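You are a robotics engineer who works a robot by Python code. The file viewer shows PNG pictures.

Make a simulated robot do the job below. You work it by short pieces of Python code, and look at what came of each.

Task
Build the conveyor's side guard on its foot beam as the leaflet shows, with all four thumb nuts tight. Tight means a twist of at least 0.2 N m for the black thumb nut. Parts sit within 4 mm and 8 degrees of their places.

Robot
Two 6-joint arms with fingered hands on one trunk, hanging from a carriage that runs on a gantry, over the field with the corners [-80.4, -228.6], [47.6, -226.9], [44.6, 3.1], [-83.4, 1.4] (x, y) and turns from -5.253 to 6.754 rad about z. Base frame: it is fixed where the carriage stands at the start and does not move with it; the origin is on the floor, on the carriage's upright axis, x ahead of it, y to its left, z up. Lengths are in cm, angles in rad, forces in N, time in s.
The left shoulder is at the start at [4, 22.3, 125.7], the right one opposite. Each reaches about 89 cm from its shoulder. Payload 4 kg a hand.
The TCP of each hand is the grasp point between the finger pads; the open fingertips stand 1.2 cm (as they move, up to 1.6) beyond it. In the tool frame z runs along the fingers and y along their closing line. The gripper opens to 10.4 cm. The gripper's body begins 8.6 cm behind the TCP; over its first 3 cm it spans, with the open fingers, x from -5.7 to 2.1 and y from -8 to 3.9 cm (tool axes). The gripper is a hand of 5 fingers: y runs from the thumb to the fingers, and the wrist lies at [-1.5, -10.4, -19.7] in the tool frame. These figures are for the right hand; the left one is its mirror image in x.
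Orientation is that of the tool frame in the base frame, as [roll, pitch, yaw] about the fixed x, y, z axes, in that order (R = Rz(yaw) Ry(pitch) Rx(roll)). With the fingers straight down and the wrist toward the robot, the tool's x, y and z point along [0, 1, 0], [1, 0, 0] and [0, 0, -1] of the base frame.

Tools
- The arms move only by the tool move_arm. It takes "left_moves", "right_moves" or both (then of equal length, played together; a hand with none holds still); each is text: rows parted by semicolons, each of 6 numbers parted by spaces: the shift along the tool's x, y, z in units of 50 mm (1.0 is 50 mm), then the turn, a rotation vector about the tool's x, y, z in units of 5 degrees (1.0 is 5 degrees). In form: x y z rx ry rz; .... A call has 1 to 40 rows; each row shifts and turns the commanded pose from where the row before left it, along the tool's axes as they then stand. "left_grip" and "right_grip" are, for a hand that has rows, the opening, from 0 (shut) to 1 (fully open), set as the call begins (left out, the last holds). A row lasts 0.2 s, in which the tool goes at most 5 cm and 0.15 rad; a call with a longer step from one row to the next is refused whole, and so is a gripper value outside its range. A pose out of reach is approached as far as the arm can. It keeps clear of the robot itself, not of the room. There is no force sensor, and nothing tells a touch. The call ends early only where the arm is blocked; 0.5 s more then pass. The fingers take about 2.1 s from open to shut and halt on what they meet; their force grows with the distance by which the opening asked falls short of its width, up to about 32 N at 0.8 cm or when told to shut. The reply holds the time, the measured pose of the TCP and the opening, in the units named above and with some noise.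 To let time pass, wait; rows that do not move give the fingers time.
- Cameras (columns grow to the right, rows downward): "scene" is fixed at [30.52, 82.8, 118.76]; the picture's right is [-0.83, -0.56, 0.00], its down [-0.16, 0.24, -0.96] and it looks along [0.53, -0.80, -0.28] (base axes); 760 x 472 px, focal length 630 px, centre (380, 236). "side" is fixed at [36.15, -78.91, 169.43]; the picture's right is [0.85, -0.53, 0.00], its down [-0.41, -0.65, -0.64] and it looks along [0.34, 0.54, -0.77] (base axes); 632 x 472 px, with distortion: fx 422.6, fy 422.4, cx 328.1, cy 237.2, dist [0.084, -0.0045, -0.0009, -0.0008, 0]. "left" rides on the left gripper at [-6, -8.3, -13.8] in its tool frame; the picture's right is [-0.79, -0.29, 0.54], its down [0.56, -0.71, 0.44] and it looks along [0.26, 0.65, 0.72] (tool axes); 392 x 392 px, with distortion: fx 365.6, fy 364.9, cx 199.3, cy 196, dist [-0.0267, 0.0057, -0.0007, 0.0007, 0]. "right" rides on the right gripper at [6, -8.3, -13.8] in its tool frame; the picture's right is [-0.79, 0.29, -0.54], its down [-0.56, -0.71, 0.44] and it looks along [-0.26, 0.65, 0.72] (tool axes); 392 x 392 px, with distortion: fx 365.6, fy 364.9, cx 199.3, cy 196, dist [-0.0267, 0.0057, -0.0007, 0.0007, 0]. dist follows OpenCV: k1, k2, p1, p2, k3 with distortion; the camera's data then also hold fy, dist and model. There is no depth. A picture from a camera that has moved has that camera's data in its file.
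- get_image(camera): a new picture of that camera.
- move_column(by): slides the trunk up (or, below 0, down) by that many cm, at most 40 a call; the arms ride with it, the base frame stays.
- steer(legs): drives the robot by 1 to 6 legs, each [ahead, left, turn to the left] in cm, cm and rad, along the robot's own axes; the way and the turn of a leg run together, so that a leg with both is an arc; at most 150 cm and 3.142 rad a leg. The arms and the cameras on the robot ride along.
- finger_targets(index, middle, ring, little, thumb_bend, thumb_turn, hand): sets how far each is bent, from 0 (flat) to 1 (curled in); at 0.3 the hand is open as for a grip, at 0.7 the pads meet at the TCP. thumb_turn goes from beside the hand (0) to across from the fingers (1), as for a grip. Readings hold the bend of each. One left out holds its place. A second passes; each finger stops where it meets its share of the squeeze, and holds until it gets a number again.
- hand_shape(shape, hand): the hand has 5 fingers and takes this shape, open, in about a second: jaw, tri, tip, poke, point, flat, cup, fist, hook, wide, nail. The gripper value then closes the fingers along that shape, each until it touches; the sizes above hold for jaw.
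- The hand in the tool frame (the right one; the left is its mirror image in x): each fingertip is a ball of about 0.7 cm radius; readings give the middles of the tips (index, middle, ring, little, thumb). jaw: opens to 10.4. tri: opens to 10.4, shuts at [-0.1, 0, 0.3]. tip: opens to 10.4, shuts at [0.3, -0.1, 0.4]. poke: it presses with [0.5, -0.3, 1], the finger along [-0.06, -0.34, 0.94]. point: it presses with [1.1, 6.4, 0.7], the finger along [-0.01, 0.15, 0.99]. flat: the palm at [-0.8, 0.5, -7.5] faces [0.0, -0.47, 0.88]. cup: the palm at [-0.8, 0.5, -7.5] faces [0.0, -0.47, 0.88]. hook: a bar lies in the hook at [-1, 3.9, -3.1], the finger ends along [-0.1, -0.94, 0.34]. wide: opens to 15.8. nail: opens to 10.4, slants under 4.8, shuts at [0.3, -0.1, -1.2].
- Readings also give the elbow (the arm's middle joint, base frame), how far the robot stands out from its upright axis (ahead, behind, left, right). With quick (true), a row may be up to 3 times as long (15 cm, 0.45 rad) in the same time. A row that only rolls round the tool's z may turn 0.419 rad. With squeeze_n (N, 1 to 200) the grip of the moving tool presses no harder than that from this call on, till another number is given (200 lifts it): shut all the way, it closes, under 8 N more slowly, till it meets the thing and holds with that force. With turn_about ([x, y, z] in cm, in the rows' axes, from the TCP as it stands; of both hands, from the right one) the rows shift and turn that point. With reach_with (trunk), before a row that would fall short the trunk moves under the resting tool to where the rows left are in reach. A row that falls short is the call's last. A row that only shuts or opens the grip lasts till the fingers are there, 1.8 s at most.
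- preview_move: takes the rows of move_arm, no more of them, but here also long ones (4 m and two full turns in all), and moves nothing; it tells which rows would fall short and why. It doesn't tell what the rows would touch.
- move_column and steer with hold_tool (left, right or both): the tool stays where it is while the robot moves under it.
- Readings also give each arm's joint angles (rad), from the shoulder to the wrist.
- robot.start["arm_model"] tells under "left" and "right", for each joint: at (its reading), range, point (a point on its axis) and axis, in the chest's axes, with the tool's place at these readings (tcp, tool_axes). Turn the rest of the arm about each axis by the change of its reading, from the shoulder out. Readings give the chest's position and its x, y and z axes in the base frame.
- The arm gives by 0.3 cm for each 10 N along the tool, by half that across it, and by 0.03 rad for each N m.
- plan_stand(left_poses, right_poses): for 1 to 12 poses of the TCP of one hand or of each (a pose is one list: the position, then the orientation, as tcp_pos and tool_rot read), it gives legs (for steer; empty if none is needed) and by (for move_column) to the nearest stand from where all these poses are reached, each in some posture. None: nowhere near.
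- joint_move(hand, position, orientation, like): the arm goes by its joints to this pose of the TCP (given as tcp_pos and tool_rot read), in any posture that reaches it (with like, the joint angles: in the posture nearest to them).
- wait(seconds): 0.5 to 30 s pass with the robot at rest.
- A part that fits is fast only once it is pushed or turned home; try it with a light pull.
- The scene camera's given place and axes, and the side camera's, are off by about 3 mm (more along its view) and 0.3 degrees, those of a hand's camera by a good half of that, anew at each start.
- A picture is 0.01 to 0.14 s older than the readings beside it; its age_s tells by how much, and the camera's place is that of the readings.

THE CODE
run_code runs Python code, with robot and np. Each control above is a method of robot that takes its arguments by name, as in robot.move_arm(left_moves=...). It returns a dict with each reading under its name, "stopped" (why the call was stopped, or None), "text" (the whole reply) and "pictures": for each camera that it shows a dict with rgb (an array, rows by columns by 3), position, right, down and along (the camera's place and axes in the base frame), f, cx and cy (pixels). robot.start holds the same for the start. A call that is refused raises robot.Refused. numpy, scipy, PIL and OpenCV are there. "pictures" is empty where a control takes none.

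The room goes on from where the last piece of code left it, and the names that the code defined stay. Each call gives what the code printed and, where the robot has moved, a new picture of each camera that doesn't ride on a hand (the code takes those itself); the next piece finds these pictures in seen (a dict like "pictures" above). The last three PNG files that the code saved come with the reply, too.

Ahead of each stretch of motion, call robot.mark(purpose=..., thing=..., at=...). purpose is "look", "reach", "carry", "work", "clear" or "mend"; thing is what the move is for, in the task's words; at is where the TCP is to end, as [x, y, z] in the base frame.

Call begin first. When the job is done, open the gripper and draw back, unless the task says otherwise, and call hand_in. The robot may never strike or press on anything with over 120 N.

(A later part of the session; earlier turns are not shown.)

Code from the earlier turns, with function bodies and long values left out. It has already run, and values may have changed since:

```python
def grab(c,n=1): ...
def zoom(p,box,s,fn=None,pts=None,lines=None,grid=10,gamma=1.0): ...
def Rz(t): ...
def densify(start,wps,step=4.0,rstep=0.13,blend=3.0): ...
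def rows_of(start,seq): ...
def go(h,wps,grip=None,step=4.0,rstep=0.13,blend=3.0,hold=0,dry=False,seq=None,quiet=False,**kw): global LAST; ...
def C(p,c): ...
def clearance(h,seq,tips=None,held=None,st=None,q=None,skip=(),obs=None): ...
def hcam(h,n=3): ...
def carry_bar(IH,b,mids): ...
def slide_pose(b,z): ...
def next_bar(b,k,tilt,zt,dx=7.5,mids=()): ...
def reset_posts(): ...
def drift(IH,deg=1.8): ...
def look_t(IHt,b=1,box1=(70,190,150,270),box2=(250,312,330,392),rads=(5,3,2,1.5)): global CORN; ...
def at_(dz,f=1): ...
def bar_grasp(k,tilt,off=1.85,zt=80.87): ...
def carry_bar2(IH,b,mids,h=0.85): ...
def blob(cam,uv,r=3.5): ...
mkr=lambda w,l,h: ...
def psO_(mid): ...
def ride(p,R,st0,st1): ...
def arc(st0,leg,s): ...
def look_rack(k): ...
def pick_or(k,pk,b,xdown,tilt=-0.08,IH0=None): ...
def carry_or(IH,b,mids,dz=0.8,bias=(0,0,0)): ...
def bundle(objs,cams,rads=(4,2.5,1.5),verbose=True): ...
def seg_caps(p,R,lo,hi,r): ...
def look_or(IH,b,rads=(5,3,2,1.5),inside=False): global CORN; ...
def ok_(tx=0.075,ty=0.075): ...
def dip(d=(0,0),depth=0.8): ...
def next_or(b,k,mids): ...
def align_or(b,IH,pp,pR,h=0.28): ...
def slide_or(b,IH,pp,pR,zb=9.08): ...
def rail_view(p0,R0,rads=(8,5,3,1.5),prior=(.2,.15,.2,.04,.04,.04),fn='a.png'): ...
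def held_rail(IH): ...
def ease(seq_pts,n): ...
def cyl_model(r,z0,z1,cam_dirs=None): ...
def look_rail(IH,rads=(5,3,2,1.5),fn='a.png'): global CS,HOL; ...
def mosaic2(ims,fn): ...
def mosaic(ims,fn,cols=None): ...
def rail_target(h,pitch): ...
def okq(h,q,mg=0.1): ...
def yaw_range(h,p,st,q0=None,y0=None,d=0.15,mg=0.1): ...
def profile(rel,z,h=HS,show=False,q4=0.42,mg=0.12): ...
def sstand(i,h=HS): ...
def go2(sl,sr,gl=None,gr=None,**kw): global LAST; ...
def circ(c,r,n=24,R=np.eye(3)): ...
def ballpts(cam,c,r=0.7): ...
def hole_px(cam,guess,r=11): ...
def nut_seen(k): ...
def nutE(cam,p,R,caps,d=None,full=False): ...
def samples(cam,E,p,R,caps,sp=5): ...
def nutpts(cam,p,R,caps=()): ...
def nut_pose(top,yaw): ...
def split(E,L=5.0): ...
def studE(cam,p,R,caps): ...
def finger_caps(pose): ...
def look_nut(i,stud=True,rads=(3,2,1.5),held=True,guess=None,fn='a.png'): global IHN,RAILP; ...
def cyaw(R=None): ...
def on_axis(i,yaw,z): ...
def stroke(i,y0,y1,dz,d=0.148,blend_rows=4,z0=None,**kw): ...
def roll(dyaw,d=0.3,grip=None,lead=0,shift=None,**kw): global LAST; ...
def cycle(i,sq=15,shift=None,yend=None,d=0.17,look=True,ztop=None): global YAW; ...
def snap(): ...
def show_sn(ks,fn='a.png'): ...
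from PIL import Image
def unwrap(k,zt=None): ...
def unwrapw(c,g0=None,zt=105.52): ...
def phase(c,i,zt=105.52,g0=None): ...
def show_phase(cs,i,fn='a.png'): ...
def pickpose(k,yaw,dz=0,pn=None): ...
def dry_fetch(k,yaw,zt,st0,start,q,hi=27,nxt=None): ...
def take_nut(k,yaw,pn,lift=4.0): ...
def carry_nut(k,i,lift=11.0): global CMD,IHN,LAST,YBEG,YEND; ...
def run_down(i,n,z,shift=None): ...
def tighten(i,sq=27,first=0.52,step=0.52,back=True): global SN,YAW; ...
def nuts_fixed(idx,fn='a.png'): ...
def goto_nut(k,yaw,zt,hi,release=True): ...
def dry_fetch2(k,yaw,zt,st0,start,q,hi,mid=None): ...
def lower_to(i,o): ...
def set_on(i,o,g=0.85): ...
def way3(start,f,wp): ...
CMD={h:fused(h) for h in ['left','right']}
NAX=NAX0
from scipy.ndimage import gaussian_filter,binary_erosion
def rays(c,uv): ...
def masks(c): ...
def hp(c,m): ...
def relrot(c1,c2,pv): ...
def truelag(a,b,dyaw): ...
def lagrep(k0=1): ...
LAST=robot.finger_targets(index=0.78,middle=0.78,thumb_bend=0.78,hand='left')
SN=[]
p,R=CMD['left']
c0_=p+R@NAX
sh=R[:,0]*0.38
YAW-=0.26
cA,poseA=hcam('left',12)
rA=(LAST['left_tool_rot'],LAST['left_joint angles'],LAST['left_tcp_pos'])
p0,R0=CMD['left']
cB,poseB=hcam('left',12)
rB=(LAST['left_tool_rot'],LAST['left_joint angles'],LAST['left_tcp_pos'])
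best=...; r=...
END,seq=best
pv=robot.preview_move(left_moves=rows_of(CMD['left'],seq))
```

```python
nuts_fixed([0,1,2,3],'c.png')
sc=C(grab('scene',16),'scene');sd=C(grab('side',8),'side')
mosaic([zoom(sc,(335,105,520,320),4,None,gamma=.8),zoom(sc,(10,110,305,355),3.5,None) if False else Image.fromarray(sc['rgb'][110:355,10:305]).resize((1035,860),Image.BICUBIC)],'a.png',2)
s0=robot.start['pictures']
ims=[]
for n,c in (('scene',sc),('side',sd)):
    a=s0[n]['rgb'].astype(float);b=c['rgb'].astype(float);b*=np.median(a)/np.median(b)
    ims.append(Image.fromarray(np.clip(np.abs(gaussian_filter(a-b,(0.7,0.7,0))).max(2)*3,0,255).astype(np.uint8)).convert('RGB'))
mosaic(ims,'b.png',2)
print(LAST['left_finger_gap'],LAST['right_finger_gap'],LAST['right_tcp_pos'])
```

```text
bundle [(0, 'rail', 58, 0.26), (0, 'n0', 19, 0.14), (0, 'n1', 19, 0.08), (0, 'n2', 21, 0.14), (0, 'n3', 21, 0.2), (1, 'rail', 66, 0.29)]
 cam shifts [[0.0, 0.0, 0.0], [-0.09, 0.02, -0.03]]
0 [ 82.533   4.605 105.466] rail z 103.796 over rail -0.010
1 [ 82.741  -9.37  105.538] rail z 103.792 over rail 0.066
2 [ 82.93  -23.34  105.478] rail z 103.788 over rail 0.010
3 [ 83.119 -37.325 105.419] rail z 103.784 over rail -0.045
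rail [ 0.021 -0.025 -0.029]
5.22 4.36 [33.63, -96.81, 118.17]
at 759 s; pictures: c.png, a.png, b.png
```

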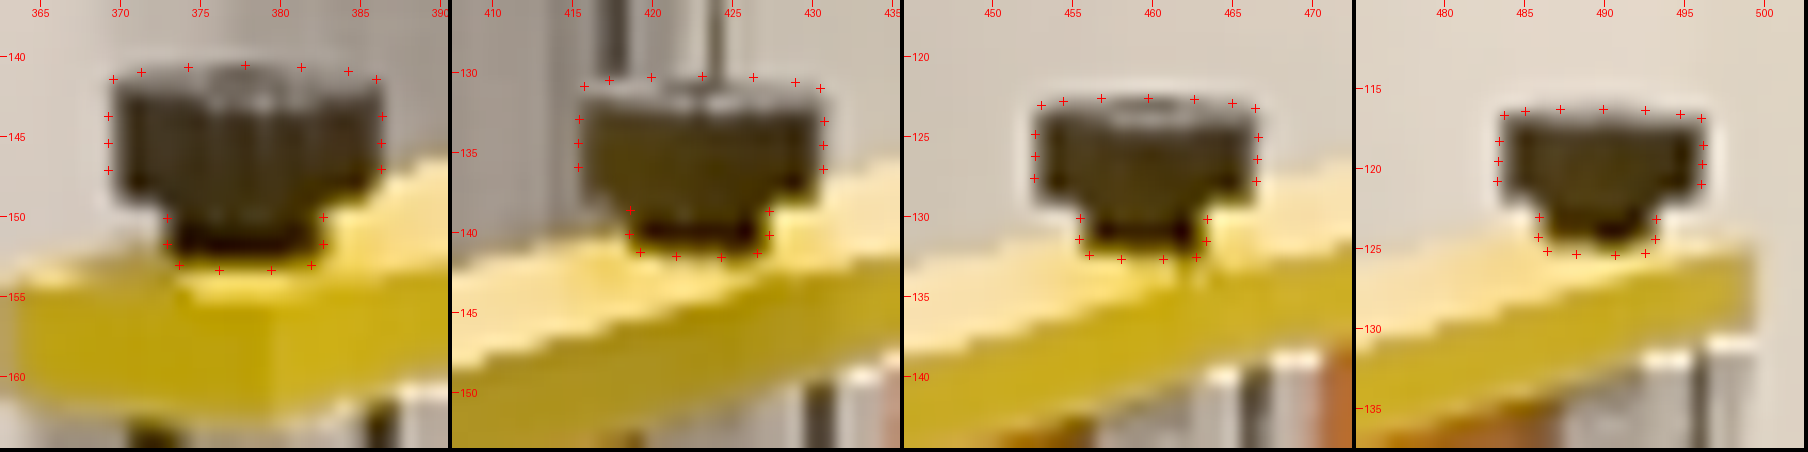

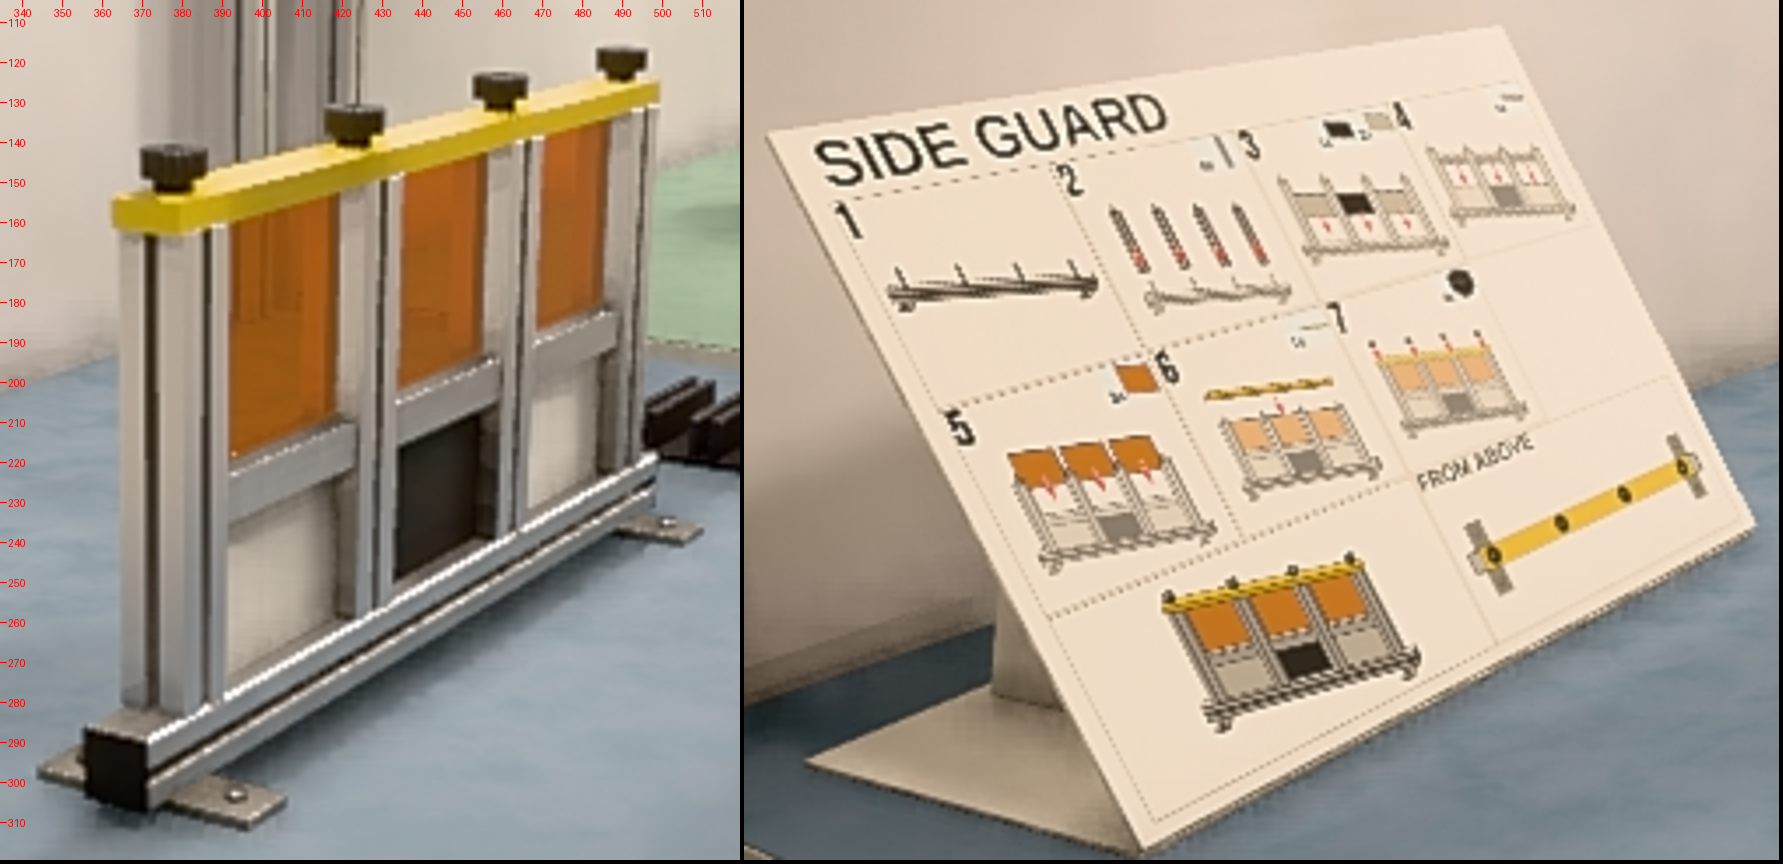

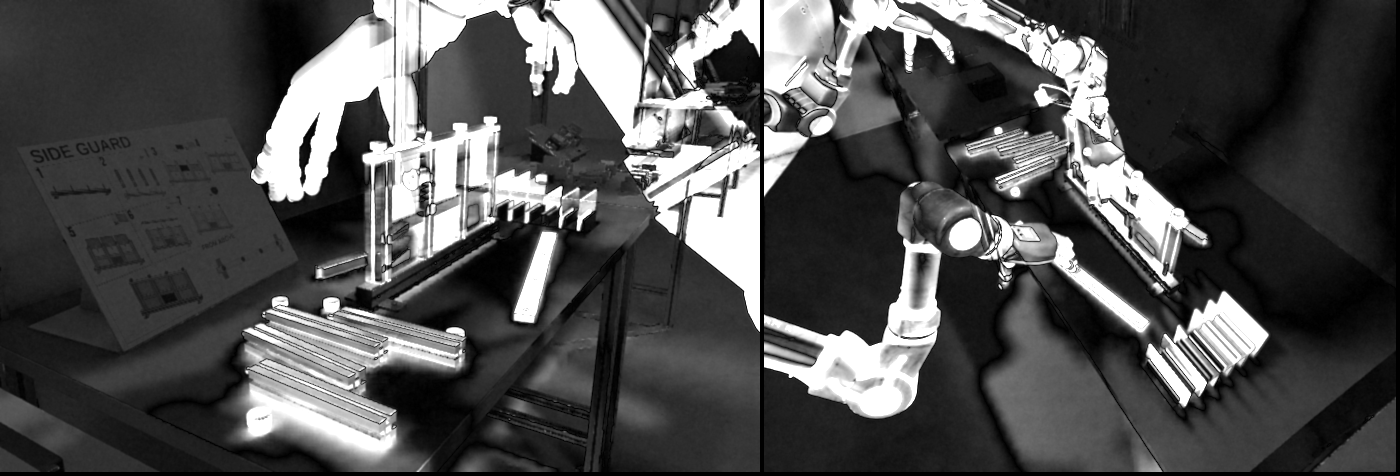

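Request:
hand_in()

```text
Handed in.
```

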